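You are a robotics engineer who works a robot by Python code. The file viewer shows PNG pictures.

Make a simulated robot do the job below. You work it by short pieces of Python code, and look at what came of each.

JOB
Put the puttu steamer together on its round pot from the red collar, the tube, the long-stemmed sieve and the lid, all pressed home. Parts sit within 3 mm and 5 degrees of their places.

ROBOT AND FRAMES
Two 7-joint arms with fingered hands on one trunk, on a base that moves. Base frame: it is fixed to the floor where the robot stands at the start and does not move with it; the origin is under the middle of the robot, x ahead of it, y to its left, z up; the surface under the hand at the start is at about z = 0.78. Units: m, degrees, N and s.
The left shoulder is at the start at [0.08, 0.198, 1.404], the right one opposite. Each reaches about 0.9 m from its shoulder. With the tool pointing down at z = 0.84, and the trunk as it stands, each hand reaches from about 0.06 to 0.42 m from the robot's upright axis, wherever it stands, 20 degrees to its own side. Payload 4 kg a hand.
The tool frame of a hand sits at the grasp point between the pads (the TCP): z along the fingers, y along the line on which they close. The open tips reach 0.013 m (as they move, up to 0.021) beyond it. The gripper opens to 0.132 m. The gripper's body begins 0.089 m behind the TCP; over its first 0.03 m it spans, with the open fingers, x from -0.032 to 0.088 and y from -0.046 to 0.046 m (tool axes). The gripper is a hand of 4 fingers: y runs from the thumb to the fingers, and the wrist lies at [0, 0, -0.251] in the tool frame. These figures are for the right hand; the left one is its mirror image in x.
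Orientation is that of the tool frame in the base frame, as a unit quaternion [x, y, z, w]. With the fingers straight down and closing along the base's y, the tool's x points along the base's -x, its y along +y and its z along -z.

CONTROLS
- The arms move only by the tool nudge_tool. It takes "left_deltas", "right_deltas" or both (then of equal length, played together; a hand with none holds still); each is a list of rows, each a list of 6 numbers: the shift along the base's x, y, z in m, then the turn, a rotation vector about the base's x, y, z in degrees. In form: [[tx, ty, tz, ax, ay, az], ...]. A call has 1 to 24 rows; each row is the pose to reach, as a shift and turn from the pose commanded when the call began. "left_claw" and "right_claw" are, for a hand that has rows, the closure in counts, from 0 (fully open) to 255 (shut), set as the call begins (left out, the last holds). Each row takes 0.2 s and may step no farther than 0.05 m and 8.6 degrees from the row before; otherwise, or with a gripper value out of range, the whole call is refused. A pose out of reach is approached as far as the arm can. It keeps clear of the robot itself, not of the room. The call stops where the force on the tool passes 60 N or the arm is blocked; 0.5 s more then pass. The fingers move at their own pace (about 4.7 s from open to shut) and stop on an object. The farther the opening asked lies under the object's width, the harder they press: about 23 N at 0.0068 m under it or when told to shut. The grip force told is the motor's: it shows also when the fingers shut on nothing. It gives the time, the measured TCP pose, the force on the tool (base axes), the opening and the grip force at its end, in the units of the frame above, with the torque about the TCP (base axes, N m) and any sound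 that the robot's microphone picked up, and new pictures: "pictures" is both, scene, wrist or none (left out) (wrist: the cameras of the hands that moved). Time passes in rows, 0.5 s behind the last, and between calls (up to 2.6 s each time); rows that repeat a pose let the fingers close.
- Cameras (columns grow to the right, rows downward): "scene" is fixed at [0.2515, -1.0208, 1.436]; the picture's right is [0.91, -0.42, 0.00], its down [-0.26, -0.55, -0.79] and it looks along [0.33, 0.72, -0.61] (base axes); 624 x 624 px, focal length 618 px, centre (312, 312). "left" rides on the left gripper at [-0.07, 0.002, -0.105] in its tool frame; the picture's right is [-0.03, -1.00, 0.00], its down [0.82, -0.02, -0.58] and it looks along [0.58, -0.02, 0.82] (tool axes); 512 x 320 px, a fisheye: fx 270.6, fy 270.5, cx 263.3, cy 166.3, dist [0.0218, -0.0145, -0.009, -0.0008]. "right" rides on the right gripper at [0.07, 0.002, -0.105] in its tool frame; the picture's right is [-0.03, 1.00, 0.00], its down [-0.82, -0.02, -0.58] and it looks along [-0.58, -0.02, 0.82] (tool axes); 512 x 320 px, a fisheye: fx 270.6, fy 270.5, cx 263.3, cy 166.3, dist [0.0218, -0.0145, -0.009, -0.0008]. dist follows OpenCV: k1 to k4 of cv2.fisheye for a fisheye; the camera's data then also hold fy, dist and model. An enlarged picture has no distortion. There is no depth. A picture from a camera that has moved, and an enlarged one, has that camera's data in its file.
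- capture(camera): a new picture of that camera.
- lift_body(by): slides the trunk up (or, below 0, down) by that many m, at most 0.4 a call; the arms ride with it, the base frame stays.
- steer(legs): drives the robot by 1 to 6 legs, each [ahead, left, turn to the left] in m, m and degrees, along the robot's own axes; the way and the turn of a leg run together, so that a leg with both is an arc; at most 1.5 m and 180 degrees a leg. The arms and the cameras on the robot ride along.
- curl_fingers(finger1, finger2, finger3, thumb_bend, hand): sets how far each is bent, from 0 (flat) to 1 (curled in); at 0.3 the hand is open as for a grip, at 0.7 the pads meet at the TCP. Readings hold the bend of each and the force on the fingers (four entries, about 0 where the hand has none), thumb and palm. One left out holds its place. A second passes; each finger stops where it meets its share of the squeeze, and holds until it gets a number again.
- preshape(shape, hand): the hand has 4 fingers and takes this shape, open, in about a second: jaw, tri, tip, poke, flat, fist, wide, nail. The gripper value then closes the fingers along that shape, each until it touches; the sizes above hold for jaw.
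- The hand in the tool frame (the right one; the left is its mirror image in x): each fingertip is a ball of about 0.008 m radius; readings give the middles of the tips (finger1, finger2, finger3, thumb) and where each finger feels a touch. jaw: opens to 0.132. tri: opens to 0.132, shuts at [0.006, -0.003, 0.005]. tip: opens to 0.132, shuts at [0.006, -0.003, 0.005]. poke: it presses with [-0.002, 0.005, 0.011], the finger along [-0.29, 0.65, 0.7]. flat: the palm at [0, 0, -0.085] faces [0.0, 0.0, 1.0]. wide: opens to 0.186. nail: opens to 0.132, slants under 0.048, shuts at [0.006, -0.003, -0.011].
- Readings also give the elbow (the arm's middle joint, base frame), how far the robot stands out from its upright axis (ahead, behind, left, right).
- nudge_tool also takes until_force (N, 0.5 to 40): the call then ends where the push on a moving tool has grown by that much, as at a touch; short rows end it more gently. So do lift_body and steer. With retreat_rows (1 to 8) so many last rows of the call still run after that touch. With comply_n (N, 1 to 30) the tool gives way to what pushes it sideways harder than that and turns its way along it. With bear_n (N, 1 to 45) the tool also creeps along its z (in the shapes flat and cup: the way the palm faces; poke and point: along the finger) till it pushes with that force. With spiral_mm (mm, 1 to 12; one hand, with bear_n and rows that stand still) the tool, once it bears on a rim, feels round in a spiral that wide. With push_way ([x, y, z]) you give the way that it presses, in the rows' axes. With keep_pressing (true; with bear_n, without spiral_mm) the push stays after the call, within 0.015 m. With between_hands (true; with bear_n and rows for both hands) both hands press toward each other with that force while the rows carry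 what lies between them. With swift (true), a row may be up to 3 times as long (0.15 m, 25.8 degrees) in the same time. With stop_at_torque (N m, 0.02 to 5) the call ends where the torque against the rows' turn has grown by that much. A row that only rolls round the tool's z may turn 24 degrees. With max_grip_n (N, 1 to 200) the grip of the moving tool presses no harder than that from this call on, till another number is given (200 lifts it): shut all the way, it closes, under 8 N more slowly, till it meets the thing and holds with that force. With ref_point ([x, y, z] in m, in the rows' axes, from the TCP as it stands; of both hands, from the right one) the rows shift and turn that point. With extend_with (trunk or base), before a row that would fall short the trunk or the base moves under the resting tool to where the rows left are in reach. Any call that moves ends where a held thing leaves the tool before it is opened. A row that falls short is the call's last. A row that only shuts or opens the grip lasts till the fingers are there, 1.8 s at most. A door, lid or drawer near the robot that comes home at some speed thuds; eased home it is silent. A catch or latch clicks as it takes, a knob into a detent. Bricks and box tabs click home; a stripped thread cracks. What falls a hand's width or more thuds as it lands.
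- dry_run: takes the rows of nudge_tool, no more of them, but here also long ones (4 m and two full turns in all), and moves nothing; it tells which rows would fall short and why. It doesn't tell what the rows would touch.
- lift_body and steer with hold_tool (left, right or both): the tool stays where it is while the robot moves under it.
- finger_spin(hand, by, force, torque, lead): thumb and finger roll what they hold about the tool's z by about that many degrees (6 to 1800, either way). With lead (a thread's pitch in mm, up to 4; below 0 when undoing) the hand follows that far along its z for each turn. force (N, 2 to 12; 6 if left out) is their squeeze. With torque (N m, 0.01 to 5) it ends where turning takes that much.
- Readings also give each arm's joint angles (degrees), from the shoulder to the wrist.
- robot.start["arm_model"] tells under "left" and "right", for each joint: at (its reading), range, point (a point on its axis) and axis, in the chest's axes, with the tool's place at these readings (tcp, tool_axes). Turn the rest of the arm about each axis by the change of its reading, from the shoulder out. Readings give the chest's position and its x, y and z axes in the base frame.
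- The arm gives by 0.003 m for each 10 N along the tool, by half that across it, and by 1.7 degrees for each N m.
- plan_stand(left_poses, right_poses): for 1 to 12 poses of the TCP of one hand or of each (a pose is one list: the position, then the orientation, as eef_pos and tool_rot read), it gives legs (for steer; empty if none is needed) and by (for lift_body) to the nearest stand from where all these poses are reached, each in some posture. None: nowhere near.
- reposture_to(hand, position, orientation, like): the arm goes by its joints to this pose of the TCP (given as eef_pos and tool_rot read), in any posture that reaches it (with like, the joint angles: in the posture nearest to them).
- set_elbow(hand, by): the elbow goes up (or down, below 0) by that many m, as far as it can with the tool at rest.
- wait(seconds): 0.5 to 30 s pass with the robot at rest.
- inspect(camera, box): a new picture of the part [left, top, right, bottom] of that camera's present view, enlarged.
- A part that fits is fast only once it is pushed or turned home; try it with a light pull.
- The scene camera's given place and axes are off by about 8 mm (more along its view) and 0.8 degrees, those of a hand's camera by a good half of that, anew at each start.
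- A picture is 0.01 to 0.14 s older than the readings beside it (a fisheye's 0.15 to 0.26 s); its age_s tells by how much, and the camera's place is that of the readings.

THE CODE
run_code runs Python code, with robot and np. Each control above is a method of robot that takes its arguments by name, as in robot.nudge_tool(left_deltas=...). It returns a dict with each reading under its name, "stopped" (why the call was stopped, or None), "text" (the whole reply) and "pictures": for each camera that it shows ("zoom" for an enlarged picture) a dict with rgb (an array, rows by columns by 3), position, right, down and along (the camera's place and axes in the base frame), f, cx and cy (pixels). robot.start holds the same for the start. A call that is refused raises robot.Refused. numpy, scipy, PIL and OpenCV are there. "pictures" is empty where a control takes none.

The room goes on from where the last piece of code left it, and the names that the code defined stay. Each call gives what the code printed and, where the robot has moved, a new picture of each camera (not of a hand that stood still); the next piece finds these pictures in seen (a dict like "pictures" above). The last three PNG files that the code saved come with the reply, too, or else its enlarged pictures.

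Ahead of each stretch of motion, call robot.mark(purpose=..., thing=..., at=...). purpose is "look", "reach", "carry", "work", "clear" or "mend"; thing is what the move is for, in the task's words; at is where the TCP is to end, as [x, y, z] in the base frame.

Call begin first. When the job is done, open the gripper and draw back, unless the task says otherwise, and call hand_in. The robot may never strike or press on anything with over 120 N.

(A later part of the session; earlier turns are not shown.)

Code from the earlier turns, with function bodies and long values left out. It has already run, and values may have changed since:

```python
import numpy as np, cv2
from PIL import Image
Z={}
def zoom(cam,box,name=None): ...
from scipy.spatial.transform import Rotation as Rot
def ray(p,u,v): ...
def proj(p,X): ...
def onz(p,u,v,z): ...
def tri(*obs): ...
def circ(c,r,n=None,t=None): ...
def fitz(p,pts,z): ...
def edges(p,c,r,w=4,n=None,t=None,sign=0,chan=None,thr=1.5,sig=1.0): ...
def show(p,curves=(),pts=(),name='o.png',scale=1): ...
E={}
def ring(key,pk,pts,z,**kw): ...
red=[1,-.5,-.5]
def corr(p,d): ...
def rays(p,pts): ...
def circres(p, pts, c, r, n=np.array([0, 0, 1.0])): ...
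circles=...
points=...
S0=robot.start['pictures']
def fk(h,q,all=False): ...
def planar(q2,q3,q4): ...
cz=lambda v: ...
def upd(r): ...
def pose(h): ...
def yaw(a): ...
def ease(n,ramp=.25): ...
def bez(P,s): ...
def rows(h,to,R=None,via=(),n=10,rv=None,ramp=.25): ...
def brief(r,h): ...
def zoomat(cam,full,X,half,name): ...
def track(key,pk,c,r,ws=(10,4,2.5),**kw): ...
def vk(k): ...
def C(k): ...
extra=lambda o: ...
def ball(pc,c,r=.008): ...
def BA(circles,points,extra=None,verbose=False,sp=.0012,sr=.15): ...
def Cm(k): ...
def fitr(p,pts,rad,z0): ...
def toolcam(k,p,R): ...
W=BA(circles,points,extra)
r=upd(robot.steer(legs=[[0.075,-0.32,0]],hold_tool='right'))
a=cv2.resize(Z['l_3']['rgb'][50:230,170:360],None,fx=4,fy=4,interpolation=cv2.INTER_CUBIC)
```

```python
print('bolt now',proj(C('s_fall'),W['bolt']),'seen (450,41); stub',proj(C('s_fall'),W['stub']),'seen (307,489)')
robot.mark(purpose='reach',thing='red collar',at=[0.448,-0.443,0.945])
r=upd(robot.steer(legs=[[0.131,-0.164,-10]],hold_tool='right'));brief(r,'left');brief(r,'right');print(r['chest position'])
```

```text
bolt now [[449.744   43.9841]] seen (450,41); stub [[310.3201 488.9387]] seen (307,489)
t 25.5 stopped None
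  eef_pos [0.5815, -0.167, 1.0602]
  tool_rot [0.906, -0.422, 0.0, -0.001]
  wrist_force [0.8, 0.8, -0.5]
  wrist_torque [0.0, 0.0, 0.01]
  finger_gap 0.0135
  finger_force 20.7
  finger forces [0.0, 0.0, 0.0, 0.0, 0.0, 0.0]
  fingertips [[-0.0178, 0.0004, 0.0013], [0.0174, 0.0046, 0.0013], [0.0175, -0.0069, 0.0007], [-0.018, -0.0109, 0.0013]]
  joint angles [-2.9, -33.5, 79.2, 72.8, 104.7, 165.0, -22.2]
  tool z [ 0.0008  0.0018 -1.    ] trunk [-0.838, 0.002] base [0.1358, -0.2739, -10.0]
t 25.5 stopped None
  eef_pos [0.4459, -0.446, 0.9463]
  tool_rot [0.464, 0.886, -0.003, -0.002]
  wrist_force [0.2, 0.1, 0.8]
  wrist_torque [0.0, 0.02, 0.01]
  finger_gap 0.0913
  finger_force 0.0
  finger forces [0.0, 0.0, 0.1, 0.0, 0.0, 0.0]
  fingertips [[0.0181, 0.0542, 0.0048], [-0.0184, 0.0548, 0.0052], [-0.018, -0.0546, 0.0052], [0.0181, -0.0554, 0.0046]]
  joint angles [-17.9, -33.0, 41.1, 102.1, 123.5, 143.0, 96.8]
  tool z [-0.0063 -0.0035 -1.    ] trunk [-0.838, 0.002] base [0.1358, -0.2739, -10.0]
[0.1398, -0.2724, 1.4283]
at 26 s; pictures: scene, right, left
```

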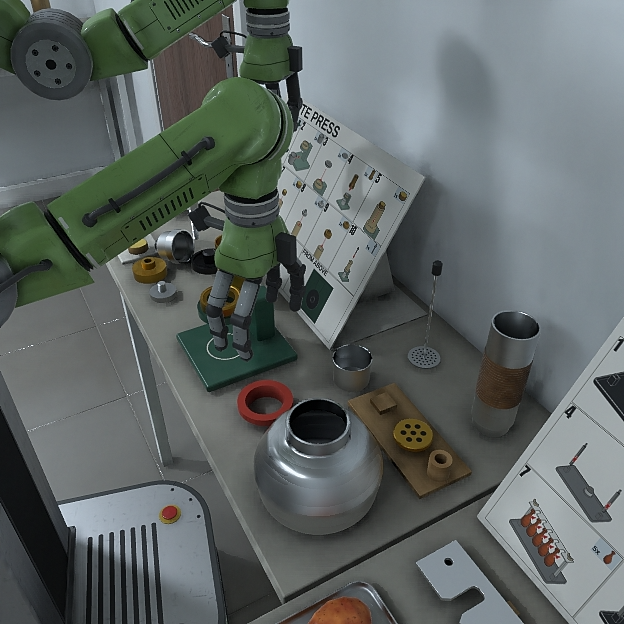

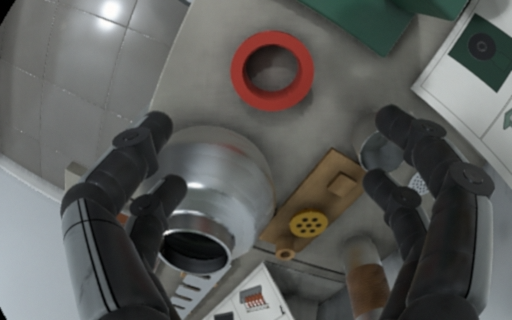

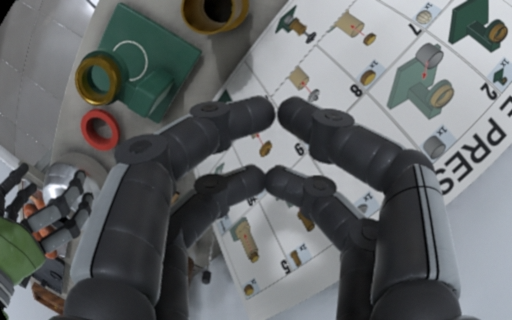

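```python
Z['r_5']=seen['right'];Z['l_5']=seen['left']
zoomat('right','r_5',W['collar'][:3],52,'r_collar5');cc,cr=track('collar_r5','r_collar5',W['collar'][:3],W['collar'][3],ws=(16,5,2.5),chan=[1,0,0],thr=.5,sign=-1)
zoom('right',[148,203,243,298],'r_neck5');nc,nr=track('neck_in_r5','r_neck5',W['neck'][:3],W['neck'][3],ws=(16,5,2.5),sign=1,thr=6)
print(fitr(C('r_collar5'),E['collar_r5'][1],W['collar'][3],.8),fitr(C('r_neck5'),E['neck_in_r5'][1],W['neck'][3],.9))
def zfor(p,u,v,c,rad):
    o,d=ray(p,u,v);a=d[:2]@d[:2];b=2*d[:2]@(o[:2]-c[:2]);k=((o[:2]-c[:2])**2).sum()-rad**2
    s=np.roots([a,b,k]);return np.sort(o[2]+d[2]*s)[::-1]
print('flange top,bottom',zfor(C('s_collar'),290,423,W['collar'],W['collar'][3]),zfor(C('s_collar'),290,452.5,W['collar'],W['collar'][3]))
print('spigot bottom',zfor(C('s_collar'),305,457,W['collar'],0.032))
for z in (0.776,0.778,0.78): print('bore bottom',fitz(C('r_collar3'),[(135,245),(367,245),(251,362),(170,328),(333,328)],z))
print('bore top',fitz(C('s_collar'),E['collar_in_s'][1],W['collar'][2]))
show(C('r_collar5'),[circ(cc,cr)],E['collar_r5'][1][::4],'a.png');show(C('r_neck5'),[circ(nc,nr)],E['neck_in_r5'][1][::4],'b.png');
```

```text
collar_r5 [ 0.447  -0.4452  0.8012] dia 0.078 res 5e-05 163
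neck_in_r5 [ 0.4583 -0.5956  0.9039] dia 0.0662 res 9e-05 138
[ 0.447  -0.4452  0.8013] [ 0.458  -0.5945  0.9047]
flange top,bottom [0.8014 0.7159] [0.7914 0.7048]
spigot bottom [0.782 0.71 ]
bore bottom (array([ 0.4484, -0.4436,  0.776 ]), np.float64(0.026354584567556516), np.float64(0.0001251532492670543))
bore bottom (array([ 0.448 , -0.4432,  0.778 ]), np.float64(0.026159361212403424), np.float64(0.00012451058528578293))
bore bottom (array([ 0.4477, -0.4427,  0.78  ]), np.float64(0.025964136786104194), np.float64(0.00012386304271648843))
bore top (array([ 0.4478, -0.4432,  0.8012]), np.float64(0.027863384984206527), np.float64(5.500527989708501e-05))
at 28 s; pictures: a.png, b.png
```

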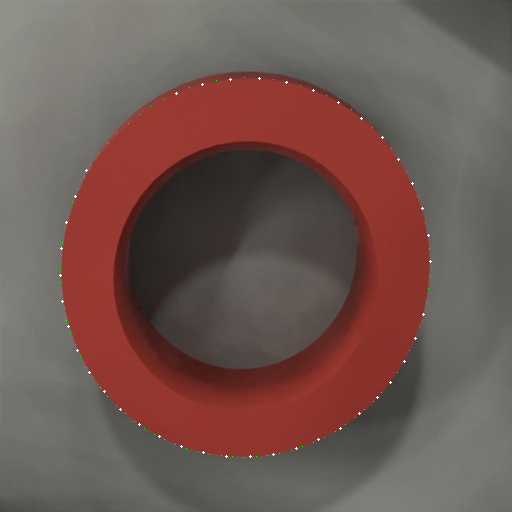

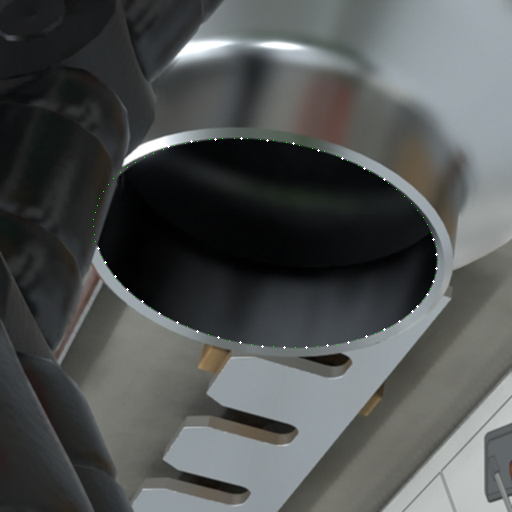

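```python
robot.mark(purpose='reach',thing='red collar',at=[0.447,-0.445,0.801])
r=upd(robot.nudge_tool(right_deltas=rows('right',[0.447,-0.4452,0.8015],yaw(-55),n=10,ramp=.4),right_claw=85));brief(r,'right')
zoom('right',[150,50,380,260],'r_collar6')
cc,cr=track('collar_r6','r_collar6',np.array([0.447,-0.4452,0.8013]),W['collar'][3],ws=(10,4,2.5),chan=[1,0,0],thr=.5,sign=-1)
c=fitr(C('r_collar6'),E['collar_r6'][1],W['collar'][3],.8);p,R=pose('right');print(c,'in tool',R.inv().apply(c-p))
show(C('r_collar6'),[circ(cc,cr)],E['collar_r6'][1][::4],'a.png',1.4);
```

```text
max step 0.0241 0.08
t 30.3 stopped None
  eef_pos [0.4453, -0.444, 0.8028]
  tool_rot [0.464, 0.886, -0.002, 0.0]
  wrist_force [-1.1, 0.2, 0.3]
  wrist_torque [-0.03, -0.01, 0.02]
  finger_gap 0.0851
  finger_force 0.1
  finger forces [0.0, 0.0, 0.0, 0.0, 0.1, 0.0]
  fingertips [[0.0177, 0.0514, 0.0041], [-0.0173, 0.0516, 0.005], [-0.0177, -0.0518, 0.0055], [0.0186, -0.0528, 0.0051]]
  joint angles [-18.0, -21.3, 17.1, 91.7, 146.3, 106.0, 119.7]
  tool z [-0.0019 -0.0035 -1.    ] trunk [-0.838, 0.002] base [0.1358, -0.2739, -10.0]
collar_r6 [ 0.4484 -0.4436  0.8013] dia 0.0776 res 6e-05 154
[ 0.4487 -0.4439  0.8007] in tool [-0.0019  0.0028  0.0021]
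at 30 s; pictures: scene, right, a.png
```

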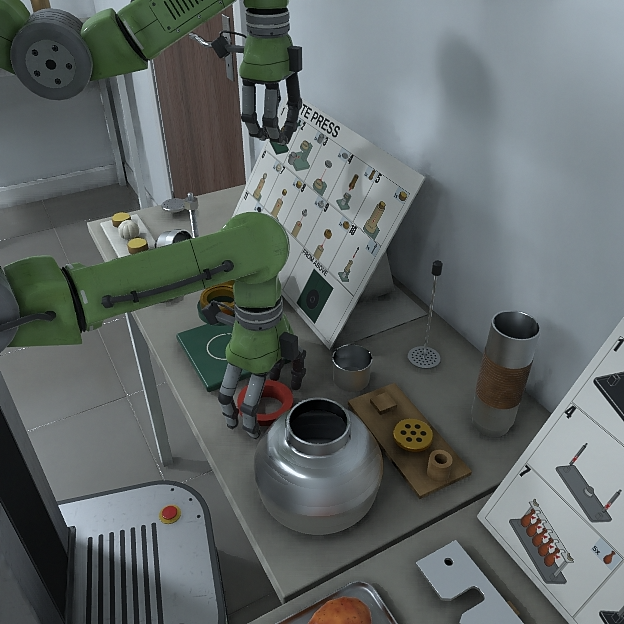

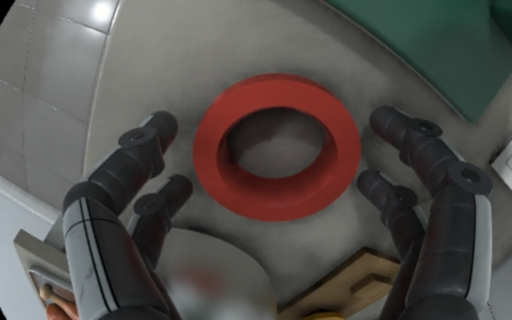

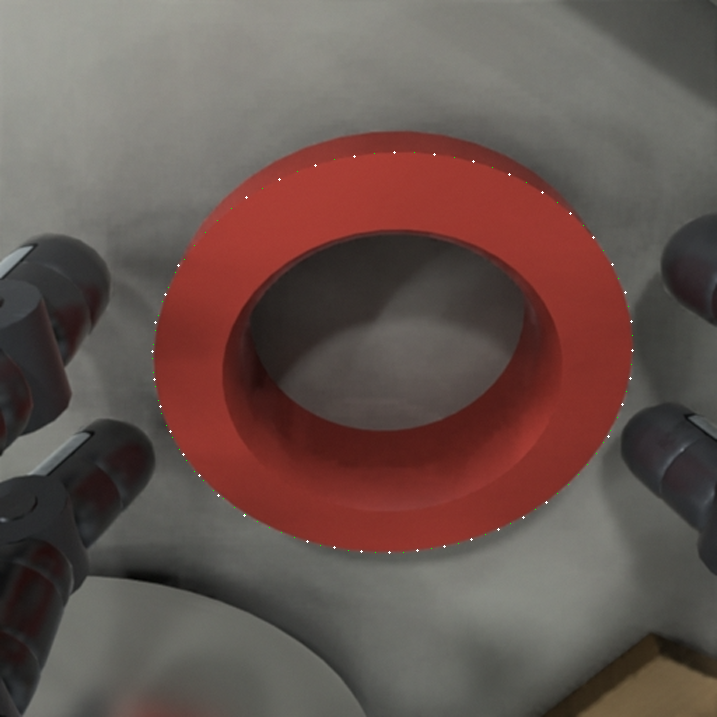

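```python
robot.mark(purpose='reach',thing='red collar',at=[0.4485,-0.444,0.8005])
d=np.array([0.0032,0.0,-0.0024,0,0,0])
r=upd(robot.nudge_tool(right_deltas=[(d*s).tolist() for s in (.7,1)],right_claw=95))
r=upd(robot.nudge_tool(right_deltas=[[0]*6],right_claw=255));brief(r,'right');print(r.get('right_touch'))
zoom('right',[150,50,380,260],'r_collar7');COLPOSE0=pose('right')
cc,cr=track('collar_r7','r_collar7',np.array([0.4485,-0.444,0.8008]),W['collar'][3],ws=(10,4,2.5),chan=[1,0,0],thr=.5,sign=-1)
c=fitr(C('r_collar7'),E['collar_r7'][1],W['collar'][3],.8);p,R=pose('right');COLT=R.inv().apply(c-p);print(c,'in tool',COLT)
```

```text
t 33.2 stopped None
  eef_pos [0.45, -0.444, 0.7988]
  tool_rot [0.464, 0.886, -0.002, 0.0]
  wrist_force [0.5, 0.1, 0.0]
  wrist_torque [0.02, 0.0, 0.04]
  finger_gap 0.0619
  finger_force 23.0
  finger forces [21.2, 20.5, 19.6, 0.0, 21.1, 0.1]
  fingertips [[0.0187, 0.0393, 0.0042], [-0.0185, 0.0372, 0.0051], [-0.0181, -0.0386, 0.0056], [0.0187, -0.0399, 0.0055]]
  joint angles [-17.9, -20.4, 16.8, 90.8, 146.6, 105.4, 119.8]
  tool z [-0.0019 -0.0035 -1.    ] trunk [-0.838, 0.002] base [0.1358, -0.2739, -10.0]
[[0.0169, 0.0352, 0.0044], [-0.0167, 0.0335, 0.0046], [-0.0176, -0.034, 0.0048], [0.0165, -0.0366, 0.0054]]
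collar_r7 [ 0.4496 -0.4437  0.8008] dia 0.078 res 5e-05 148
[ 0.4496 -0.4437  0.8007] in tool [ 0.0005 -0.0001 -0.0019]
at 34 s; pictures: scene, right, 073_zoom.png
```

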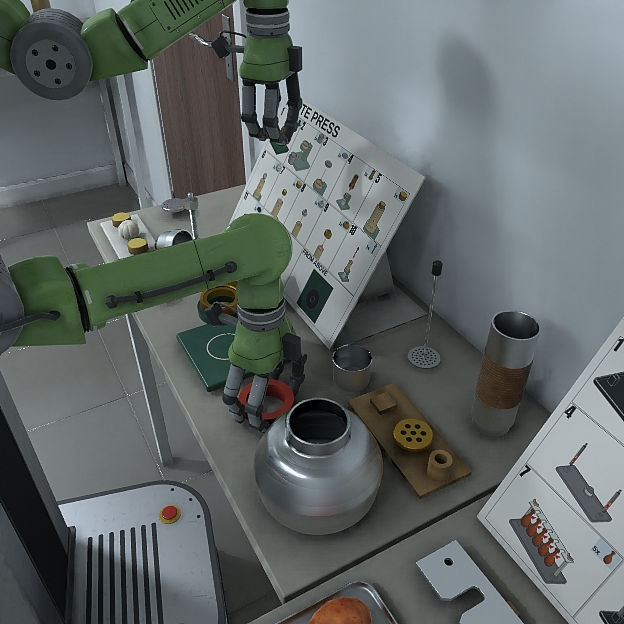

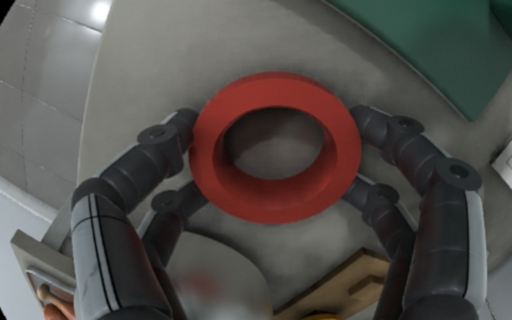

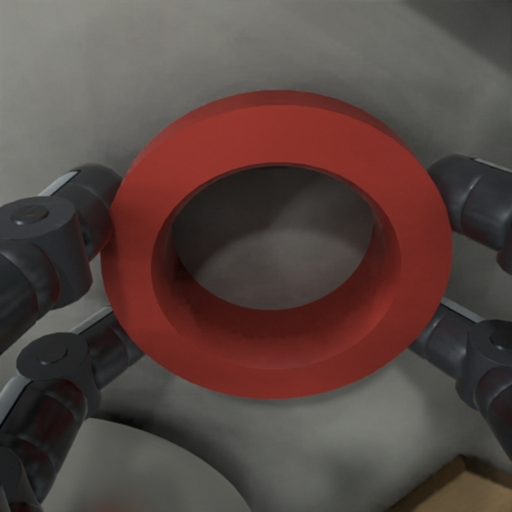

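```python
CMD={'right':(np.array([0.4501,-0.4444,0.7989]),pose('right')[1]),'left':pose('left')}
def rows(h,to,R=None,via=(),n=10,rv=None,ramp=.25,rs=None):
    p,R0=CMD[h];s=ease(n,ramp);P=bez([p,*via,to],s)-p
    if rv is None: rv=np.zeros(3) if R is None else np.degrees((R*R0.inv()).as_rotvec())
    out=np.c_[P,np.outer(s if rs is None else rs(s),rv)];d=np.diff(np.r_[np.zeros((1,6)),out],axis=0)
    print('max step',np.linalg.norm(d[:,:3],axis=1).max().round(4),np.linalg.norm(d[:,3:],axis=1).max().round(2))
    return out.round(5).tolist()
def nudge(**kw):
    r=upd(robot.nudge_tool(**kw))
    for h in ('left','right'):
        if h+'_deltas' in kw:
            d=np.array(kw[h+'_deltas'][-1],float);p,R=CMD[h]
            CMD[h]=pose(h) if (r['stopped'] or 'bear_n' in kw or 'comply_n' in kw) else (p+d[:3],Rot.from_rotvec(d[3:],degrees=True)*R)
            brief(r,h);print('  cmd',CMD[h][0],'mean',r.get(h+'_mean force'))
    print([l for l in r['text'].split('\n') if not l.startswith(('left','right','clock','trunk','robot','stands','chest'))])
    return r
RR=rows('right',[0.4597,-0.594,0.933],yaw(-25),via=[[0.45,-0.444,0.98],[0.452,-0.47,0.98],[0.46,-0.594,0.97]],n=16)
P=np.array(RR)[:,:3]+CMD['right'][0]
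prof=np.array([(0.78,.070),(0.80,.077),(0.82,.079),(0.84,.078),(0.85,.073),(0.86,.065),(0.87,.055),(0.88,.040),(0.904,.036)])
print([round(min(np.hypot(max(0,np.hypot(q[0]-.4597,q[1]+.594)-.058-b),max(0,q[2]-.02-a)) for a,b in prof),3) for q in P])
robot.mark(purpose='carry',thing='red collar',at=[0.4597,-0.594,0.912])
r=nudge(right_deltas=RR)
```

```text
max step 0.0245 2.52
[np.float64(0.013), np.float64(0.013), np.float64(0.013), np.float64(0.013), np.float64(0.016), np.float64(0.027), np.float64(0.039), np.float64(0.037), np.float64(0.036), np.float64(0.041), np.float64(0.041), np.float64(0.037), np.float64(0.029), np.float64(0.02), np.float64(0.012), np.float64(0.009)]
t 37.4 stopped None
  eef_pos [0.46, -0.5959, 0.9328]
  tool_rot [0.215, 0.977, 0.004, -0.001]
  wrist_force [0.2, 0.3, -0.3]
  wrist_torque [-0.03, 0.02, 0.02]
  finger_gap 0.0622
  finger_force 22.9
  finger forces [21.5, 20.5, 19.7, 0.0, 21.1, 0.1]
  fingertips [[0.0187, 0.0393, 0.0042], [-0.0185, 0.0372, 0.0051], [-0.0181, -0.0386, 0.0056], [0.0187, -0.0399, 0.0055]]
  joint angles [12.7, -29.2, 45.0, 91.1, 129.1, 136.5, 40.8]
  tool z [-0.0002  0.0082 -1.    ] trunk [-0.838, 0.002] base [0.1358, -0.2739, -10.0]
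  cmd [ 0.4597 -0.594   0.933 ] mean None
[]
at 37 s; pictures: scene, right
```

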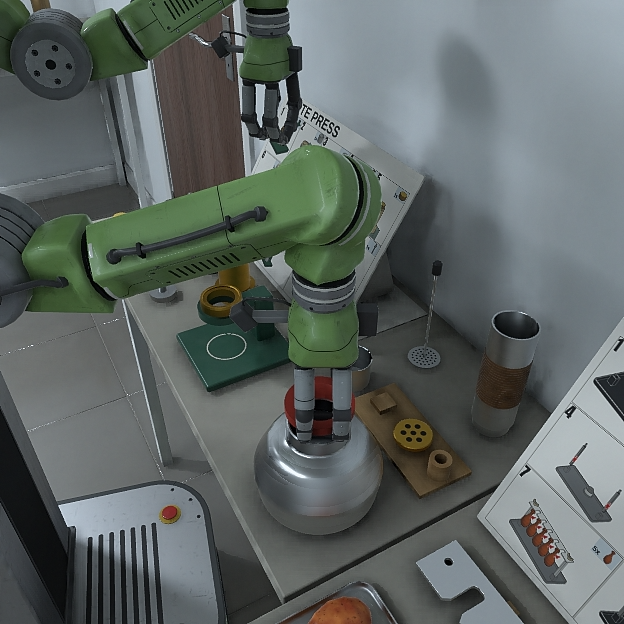

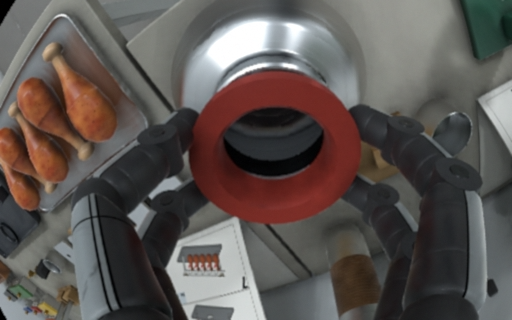

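```python
zoom('right',[170,35,380,245],'r_c8');zoom('scene',[268,362,372,466],'s_c8')
p,R=pose('right');c=p+R.apply(COLT);n=-R.as_matrix()[:,2]
print('collar by pose',c)
cc,cr=track('collar_r8','r_c8',c,W['collar'][3],ws=(8,4,2.5),chan=red,thr=.5,sign=-1)
def show(p,curves=(),pts=(),name='o.png',scale=1,gain=1):
    im=cv2.resize(np.clip(p['rgb']*float(gain),0,255).astype(np.uint8),None,fx=scale,fy=scale,interpolation=cv2.INTER_CUBIC)
    cols=[(0,255,0),(255,255,0),(0,255,255),(255,0,255),(255,128,0),(128,128,255)]
    for i,Cv in enumerate(curves):
        for u,v in proj(p,Cv)[::2]:
            if np.isfinite(u) and abs(u)<1e4 and abs(v)<1e4: cv2.circle(im,(int(u*scale),int(v*scale)),1,cols[i%6],-1)
    for u,v in pts: cv2.circle(im,(int(u*scale),int(v*scale)),1,(255,255,255),-1)
    Image.fromarray(im).save(name)
show(C('r_c8'),[circ(c,.039,n),circ(W['neck'][:3],W['neck'][3]),circ(W['neck'][:3],.0358)],(),'a.png',1.8)
show(C('s_c8'),[circ(c,.039,n),circ(W['neck'][:3],W['neck'][3]),circ(c,.0279,n)],(),'b.png',1.5)
```

```text
collar by pose [ 0.4595 -0.5959  0.9347]
collar_r8 [ 0.4607 -0.5945  0.9347] dia 0.0782 res 7e-05 132
at 40 s; pictures: a.png, b.png
```

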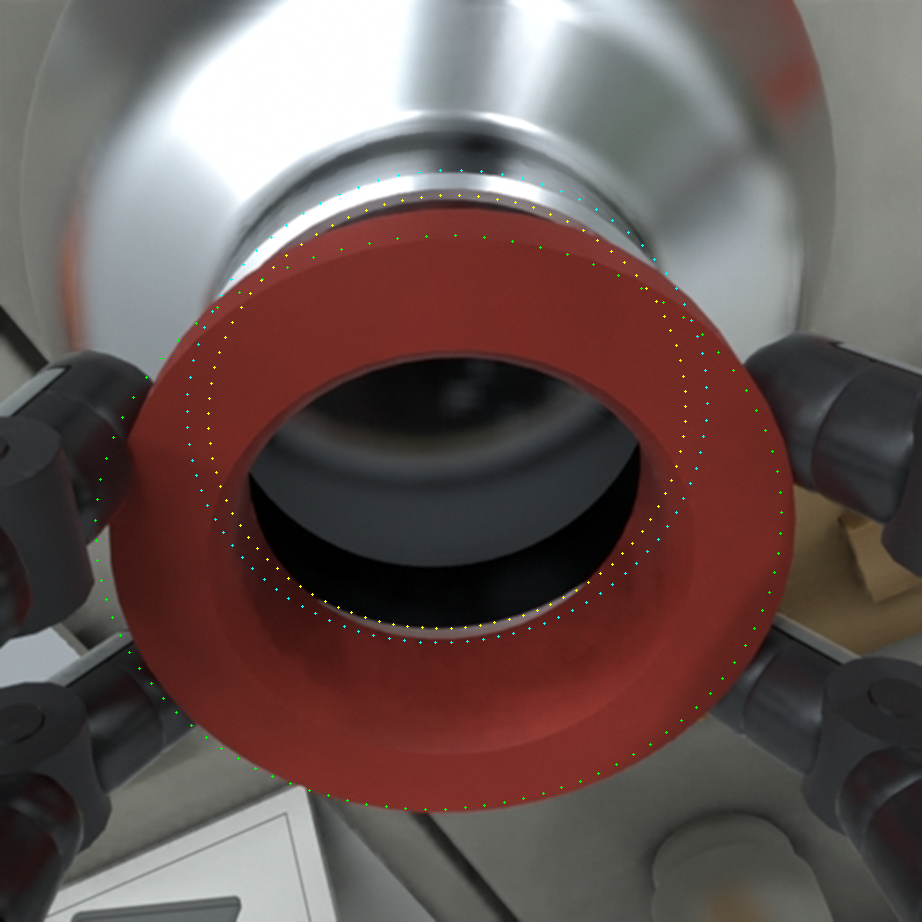

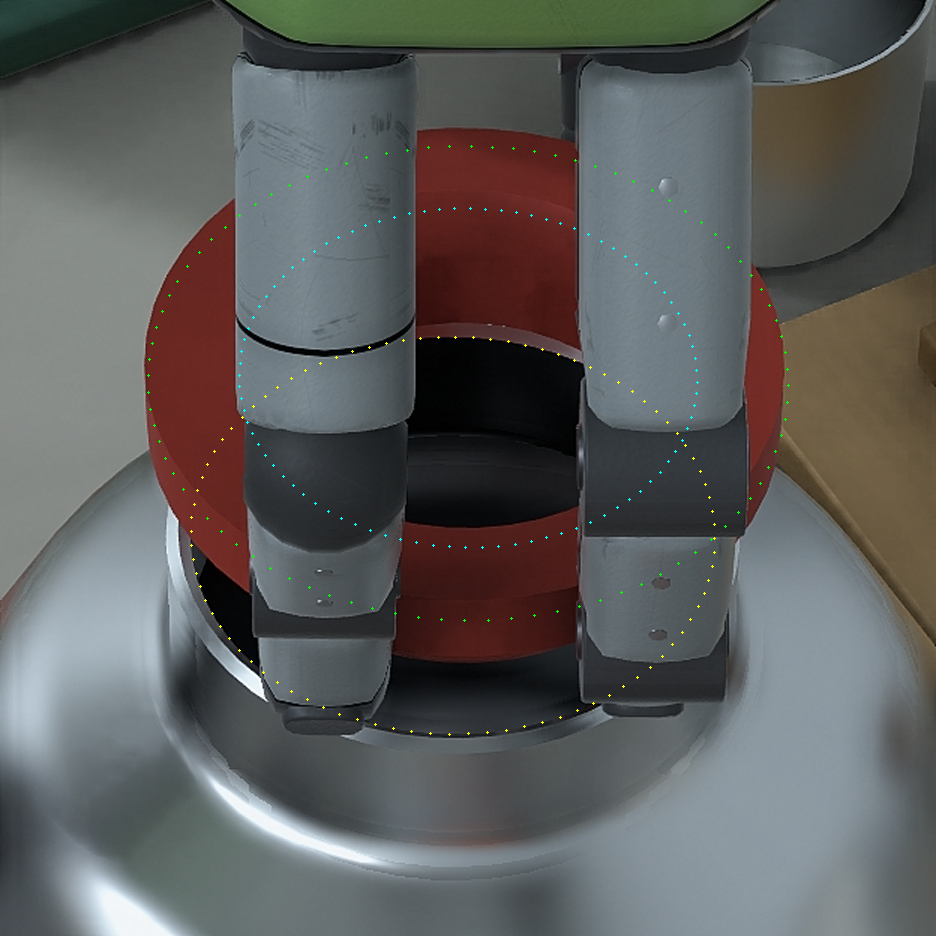

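```python
def zoom(cam,box,name=None):
    r=robot.inspect(camera=cam,box=box);upd({k:v for k,v in r.items()})
    p=r['pictures']['zoom']
    if name: Z[name]=p
    return p
r=robot.capture(camera='right');print(r.keys());upd(r);print(pose('right')[0],pose('right')[1].as_matrix()[:,2],Z['r_c8']['position'],r['pictures']['right']['position'])
nc,nr=track('neck_in_r8','r_c8',W['neck'][:3],W['neck'][3],ws=(6,4,2.5),sign=1,thr=8,t=np.radians(np.r_[-60:10:1.,135:180:1.]))
print('neck (wrist)',fitr(C('r_c8'),E['neck_in_r8'][1],W['neck'][3],.9),'collar (wrist)',fitr(C('r_c8'),E['collar_r8'][1],W['collar'][3],.93))
cs,_=track('collar_s8','s_c8',np.array([0.4603,-0.5935,0.9347]),.039,ws=(8,4,2.5),chan=red,sign=-1,thr=3,t=np.radians(np.r_[-30:165:1.]))
print('collar (scene)',fitr(C('s_c8'),E['collar_s8'][1],W['collar'][3],.93),'neck (scene)',W['neck'])
```

```text
dict_keys(['stopped', 'text', 'taken', 'pictures'])
[ 0.46   -0.5959  0.9328] [-0.0002  0.0082 -1.    ] [ 0.3986 -0.5656  1.0384] [ 0.3986 -0.5656  1.0383]
neck_in_r8 [ 0.4584 -0.5932  0.9039] dia 0.0665 res 2e-05 97
neck (wrist) [ 0.4577 -0.593   0.9054] collar (wrist) [ 0.4606 -0.5945  0.9349]
collar_s8 [ 0.4606 -0.5925  0.9347] dia 0.0782 res 5e-05 110
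collar (scene) [ 0.4602 -0.5933  0.9356] neck (scene) [ 0.459  -0.5929  0.9039  0.0329]
at 42 s; pictures: none, as the robot has not moved
```

```python
MOUNT={}
for h in ('left','right'):
    pc=S0[h];R=Rot.from_quat(robot.start[h+'_tool_rot']);p=np.array(robot.start[h+'_eef_pos'])
    Rc=Rot.from_matrix(np.stack([pc['right'],pc['down'],pc['along']],1));MOUNT[h]=(R.inv().apply(pc['position']-p),R.inv()*Rc);print(MOUNT[h][0])
def posecam(h,pc):
    R=Rot.from_matrix(np.stack([pc['right'],pc['down'],pc['along']],1))*MOUNT[h][1].inv();return pc['position']-R.apply(MOUNT[h][0]),R
p,R=posecam('right',Z['r_c8']);print(p,R.as_matrix()[:,2])
robot.mark(purpose='carry',thing='red collar',at=[0.4585,-0.593,0.912])
RR=[[-.0018,.0009,-z,0,0,0] for z in (.002,.004,.006,.008,.010,.012,.014,.016,.018,.020,.022,.024)]
r=nudge(right_deltas=RR,until_force=6)
```

```text
[-0.0676  0.0014 -0.1067]
[ 0.0693  0.0019 -0.1054]
[ 0.4609 -0.5952  0.9328] [ 0.0019  0.0118 -0.9999]
t 44.5 stopped None
  eef_pos [0.459, -0.594, 0.9115]
  tool_rot [0.215, 0.977, 0.0, 0.0]
  wrist_force [-0.1, -0.7, 4.5]
  wrist_torque [-0.1, 0.03, 0.03]
  finger_gap 0.0622
  finger_force 23.1
  finger forces [21.9, 21.3, 20.5, 0.1, 22.7, 0.0]
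  fingertips [[0.0187, 0.0393, 0.0042], [-0.0179, 0.0374, 0.0053], [-0.0181, -0.0386, 0.0056], [0.0187, -0.0399, 0.0055]]
  joint angles [12.3, -27.9, 40.6, 91.3, 132.6, 130.8, 44.9]
  tool z [ 0.  0. -1.] trunk [-0.838, 0.002] base [0.1358, -0.2739, -10.0]
  cmd [ 0.4579 -0.5931  0.909 ] mean None
['heard: snap']
at 45 s; pictures: scene, right
```

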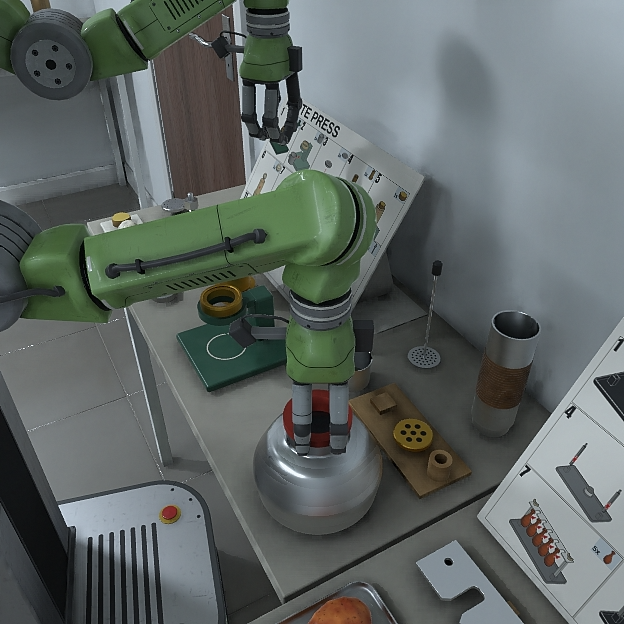

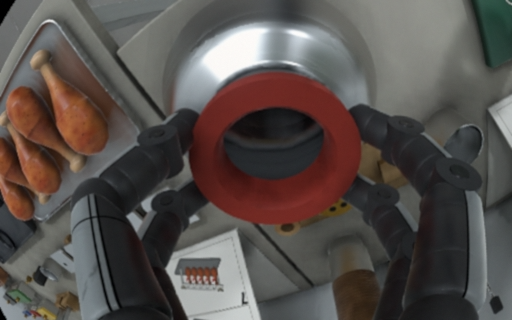

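```python
robot.mark(purpose='work',thing='red collar',at=[0.459,-0.594,0.911])
r=nudge(right_deltas=[[0]*6]*4,bear_n=14)
zoom('scene',[268,372,372,476],'s_c9')
r=nudge(right_deltas=[[0,0,z,0,0,0] for z in (.0005,.001,.0015,.002,.002,.002)],until_force=20)
zoom('scene',[268,372,372,476],'s_c10');
```

```text
t 46.1 stopped None
  eef_pos [0.459, -0.5938, 0.911]
  tool_rot [0.215, 0.977, 0.0, 0.002]
  wrist_force [-0.4, -1.3, 13.9]
  wrist_torque [-0.06, 0.03, 0.04]
  finger_gap 0.0622
  finger_force 23.1
  finger forces [22.0, 21.3, 21.4, 0.0, 23.0, 0.0]
  fingertips [[0.0187, 0.0393, 0.0042], [-0.0177, 0.0373, 0.0043], [-0.0181, -0.0386, 0.0056], [0.0187, -0.0399, 0.0055]]
  joint angles [12.3, -27.8, 40.2, 91.4, 132.9, 130.3, 45.3]
  tool z [ 0.0039 -0.0009 -1.    ] trunk [-0.838, 0.002] base [0.1358, -0.2739, -10.0]
  cmd [ 0.459  -0.5938  0.911 ] mean [0.24, -1.59, 11.52]
[]
t 47.9 stopped None
  eef_pos [0.459, -0.5938, 0.9111]
  tool_rot [0.215, 0.977, 0.001, 0.001]
  wrist_force [0.4, -1.6, 11.1]
  wrist_torque [-0.07, 0.04, 0.03]
  finger_gap 0.0622
  finger_force 23.6
  finger forces [22.0, 21.2, 21.4, 0.0, 23.1, 0.1]
  fingertips [[0.0187, 0.0393, 0.0042], [-0.0177, 0.0373, 0.0043], [-0.0181, -0.0386, 0.0056], [0.0187, -0.0399, 0.0055]]
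  joint angles [12.3, -27.8, 40.3, 91.4, 132.8, 130.4, 45.2]
  tool z [ 0.0024  0.0015 -1.    ] trunk [-0.838, 0.002] base [0.1358, -0.2739, -10.0]
  cmd [ 0.459  -0.5938  0.913 ] mean [0.36, -1.17, 10.93]
[]
at 48 s; pictures: scene, 083_zoom.png, 085_zoom.png
```

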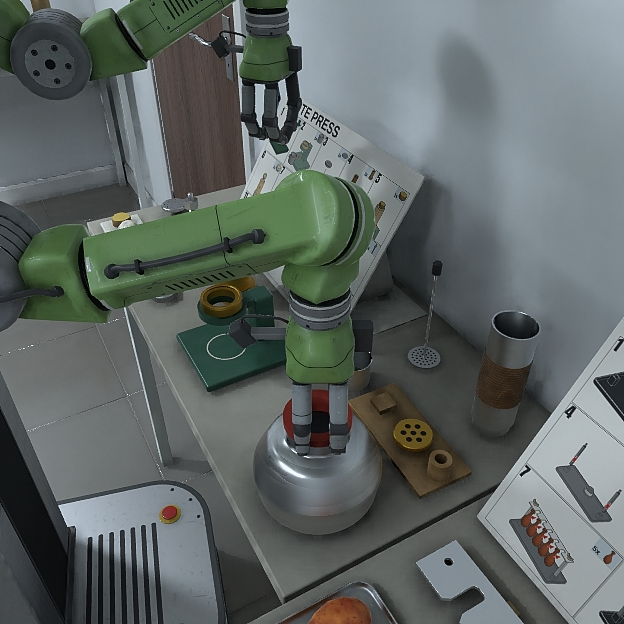

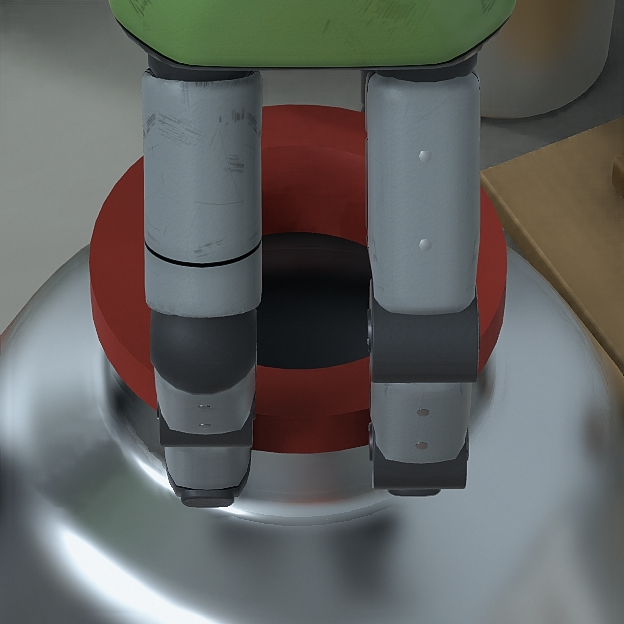

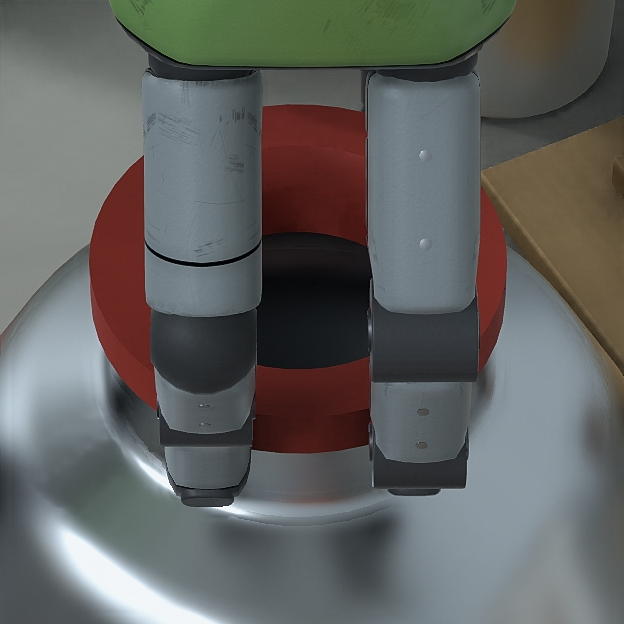

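```python
r=nudge(right_deltas=[[0,0,z,0,0,0] for z in (.001,.002,.003,.004,.0045,.0045,.0045)],until_force=14)
zoom('scene',[268,372,372,476],'s_c10');
```

```text
t 52.0 stopped None
  eef_pos [0.4576, -0.593, 0.9113]
  tool_rot [0.215, 0.977, 0.002, 0.0]
  wrist_force [1.5, 0.9, -1.2]
  wrist_torque [-0.08, 0.0, -0.02]
  finger_gap 0.0622
  finger_force 22.9
  finger forces [22.4, 22.0, 21.1, 0.0, 22.6, 0.0]
  fingertips [[0.0187, 0.0393, 0.0042], [-0.0182, 0.038, 0.0053], [-0.0181, -0.0386, 0.0056], [0.018, -0.0403, 0.004]]
  joint angles [12.5, -28.2, 40.6, 91.6, 132.6, 131.0, 44.7]
  tool z [ 0.0009  0.0039 -1.    ] trunk [-0.838, 0.002] base [0.1358, -0.2739, -10.0]
  cmd [ 0.459  -0.5938  0.9175] mean [1.86, 0.35, -1.03]
[]
at 52 s; pictures: scene, 088_zoom.png
```

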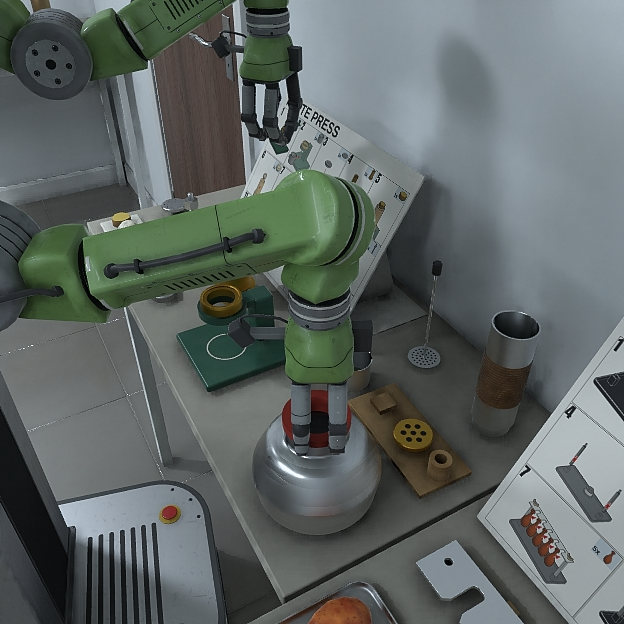

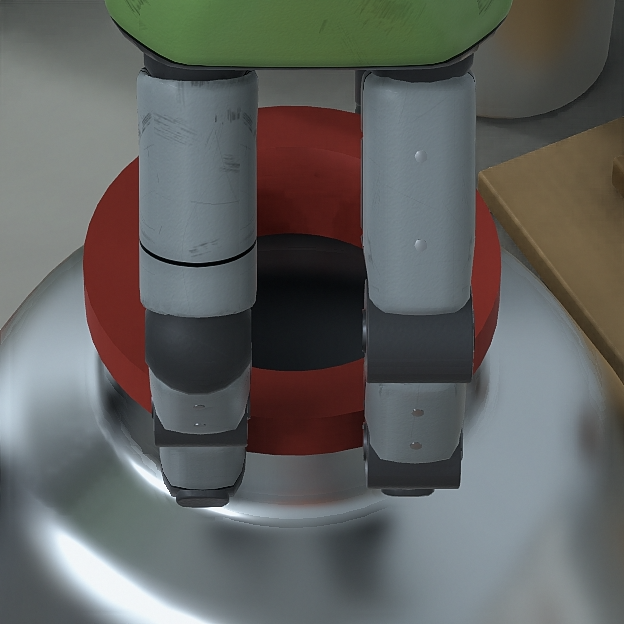

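```python
r=nudge(right_deltas=[[0.0005,0,z,0,0,0] for z in (.001,.001,.001)],until_force=4)
zoom('scene',[268,372,372,476],'s_c10');
```

```text
t 55.2 stopped None
  eef_pos [0.4577, -0.593, 0.9114]
  tool_rot [0.215, 0.977, 0.002, 0.0]
  wrist_force [0.0, -0.6, -4.0]
  wrist_torque [-0.08, 0.01, 0.04]
  finger_gap 0.0622
  finger_force 22.9
  finger forces [22.5, 21.6, 21.1, 0.1, 22.7, 0.1]
  fingertips [[0.0187, 0.0393, 0.0042], [-0.0182, 0.038, 0.0053], [-0.0181, -0.0386, 0.0056], [0.018, -0.0403, 0.004]]
  joint angles [12.4, -28.2, 40.7, 91.6, 132.5, 131.1, 44.7]
  tool z [ 0.0009  0.0039 -1.    ] trunk [-0.838, 0.002] base [0.1358, -0.2739, -10.0]
  cmd [ 0.4595 -0.5938  0.9185] mean [0.58, 0.11, -3.78]
[]
at 55 s; pictures: scene, 091_zoom.png
```

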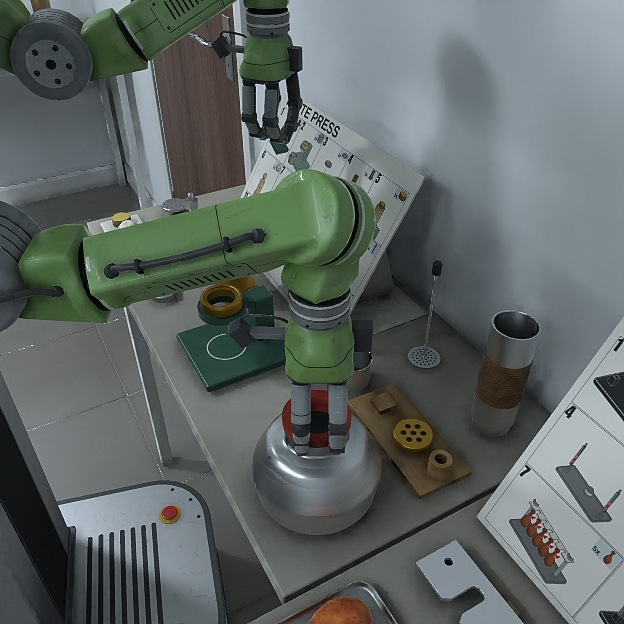

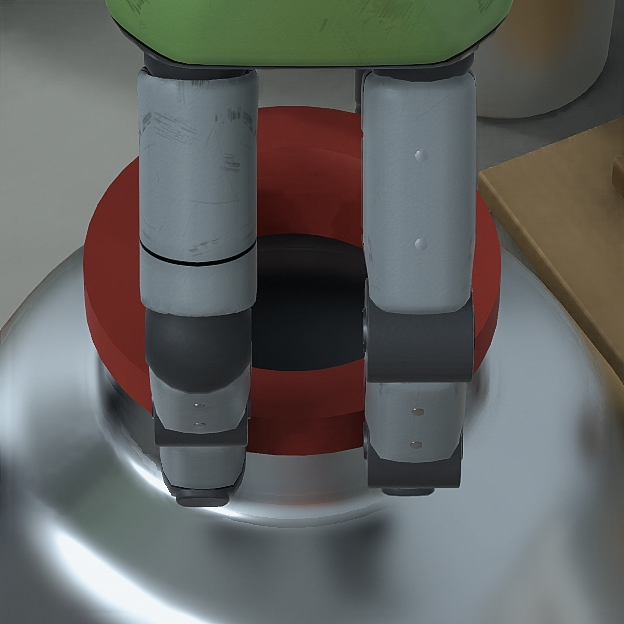

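```python
print('tube foot',fitz(C('s_tbot'),[(163,390),(178,437),(230,478),(295,493),(350,481),(385,445)],0.7805))
for z in (0.955,0.957,0.959): print('ttop',fitz(C('s_ttop'),E['ttop_s'][1],z))
robot.mark(purpose='clear',thing='red collar',at=[0.458,-0.593,0.912])
r=nudge(right_deltas=[[0,0,-.001,0,0,0]]*3,right_claw=85)
CMD['right']=(pose('right')[0],yaw(-25))
if r['right_finger_gap']>0.078:
    RR=rows('right',[0.7225,-0.5995,0.995],yaw(0),via=[[0.458,-0.593,1.02],[0.56,-0.595,1.02]],n=13)
    t=robot.dry_run(right_deltas=RR)['text'];print(t)
    robot.mark(purpose='reach',thing='tube',at=[0.7225,-0.5995,0.925])
    r=nudge(right_deltas=RR,right_claw=85)
```

```text
tube foot (array([ 0.7216, -0.5984,  0.7805]), np.float64(0.025287960541246407), np.float64(0.0001566062147444966))
ttop (array([ 0.7238, -0.5962,  0.955 ]), np.float64(0.02911082272287269), np.float64(2.5635840225574427e-05))
ttop (array([ 0.7219, -0.598 ,  0.957 ]), np.float64(0.028989198100297226), np.float64(2.552583499627198e-05))
ttop (array([ 0.7199, -0.5998,  0.959 ]), np.float64(0.02886757349102158), np.float64(2.5415857402531772e-05))
t 56.6 stopped None
  eef_pos [0.4579, -0.5927, 0.911]
  tool_rot [0.216, 0.976, 0.003, 0.0]
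  wrist_force [0.6, -0.4, -0.1]
  wrist_torque [0.01, 0.01, 0.03]
  finger_gap 0.0836
  finger_force 0.0
  finger forces [0.0, 0.1, 0.0, 0.1, 0.1, 0.0]
  fingertips [[0.0186, 0.0511, 0.0046], [-0.0178, 0.0517, 0.0042], [-0.0178, -0.0508, 0.0048], [0.018, -0.053, 0.0056]]
  joint angles [12.5, -28.1, 40.6, 91.4, 132.7, 131.0, 44.7]
  tool z [ 0.0013  0.0059 -1.    ] trunk [-0.838, 0.002] base [0.1358, -0.2739, -10.0]
  cmd [ 0.4595 -0.5938  0.9175] mean [-0.24, -0.12, -0.18]
[]
max step 0.0331 2.56
every row is in reach
right fingertips at the last pose, as now bent (base frame): [[0.705, -0.549, 0.99], [0.741, -0.548, 0.99], [0.741, -0.652, 0.989], [0.705, -0.654, 0.989]]
t 59.8 stopped None
  eef_pos [0.7256, -0.602, 0.9936]
  tool_rot [-0.002, 1.0, 0.0, 0.0]
  wrist_force [0.0, -0.5, -0.2]
  wrist_torque [-0.02, 0.0, -0.02]
  finger_gap 0.0883
  finger_force 0.0
  finger forces [0.1, 0.0, 0.1, 0.0, 0.1, 0.1]
  fingertips [[0.0175, 0.0526, 0.0059], [-0.0172, 0.0529, 0.0047], [-0.0179, -0.0531, 0.0052], [0.0179, -0.052, 0.0045]]
  joint angles [2.4, 30.7, 25.9, 44.9, 135.3, 126.5, 32.4]
  tool z [ 0.  0. -1.] trunk [-0.838, 0.002] base [0.1358, -0.2739, -10.0]
  cmd [ 0.7225 -0.5995  0.995 ] mean None
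[]
at 60 s; pictures: scene, right
```

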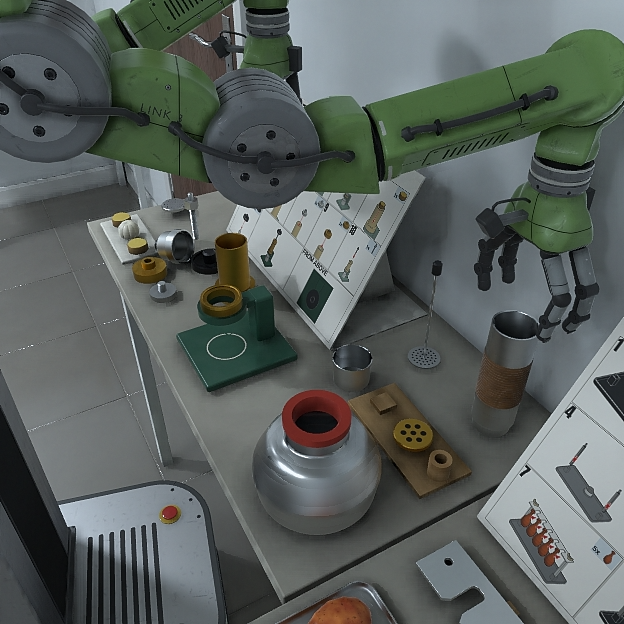

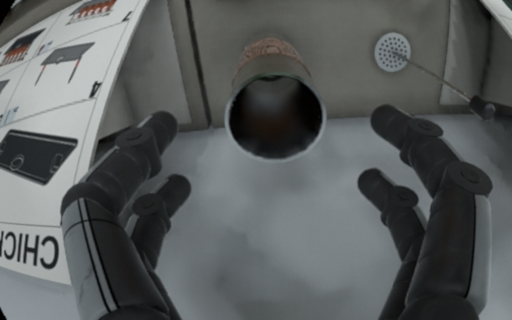

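```python
zoom('scene',[266,368,370,472],'s_c11');zoom('right',[205,30,345,170],'r_t11')
p,R=posecam('right',Z['r_t11']);print(p,R.as_matrix()[:,2])
cs,_=track('collar_s11','s_c11',np.array([0.4572,-0.5935,0.9137]),.039,ws=(8,4,2.5),chan=[1,0,0],thr=.6)
COLSEAT=fitr(C('s_c11'),E['collar_s11'][1],W['collar'][3],.91);print('collar seat',COLSEAT)
ci,ri=track('collar_in_s11','s_c11',cs,.0279,ws=(4,2.5),chan=[1,0,0],thr=.4)
tc_,tr_=track('ttop_r11','r_t11',np.array([0.7217,-0.5982,0.9572]),.029,ws=(10,4,2.5),sign=-1,thr=1)
print(fitr(C('r_t11'),E['ttop_r11'][1],.029,.95))
show(C('s_c11'),[circ(cs,.039),circ(ci,ri)],(),'a.png',1.3);show(C('r_t11'),[circ(tc_,tr_)],(),'b.png',1.6,gain=1.6)
```

```text
[ 0.7241 -0.601   0.9936] [ 0.0023  0.0046 -1.    ]
collar_s11 [ 0.4576 -0.5917  0.9137] dia 0.0782 res 9e-05 150
collar seat [ 0.457  -0.5929  0.9152]
collar_in_s11 [ 0.4575 -0.5918  0.9137] dia 0.0559 res 4e-05 160
ttop_r11 [ 0.7211 -0.5989  0.9572] dia 0.0577 res 0.0 109
[ 0.7214 -0.5989  0.9566]
at 62 s; pictures: a.png, b.png
```

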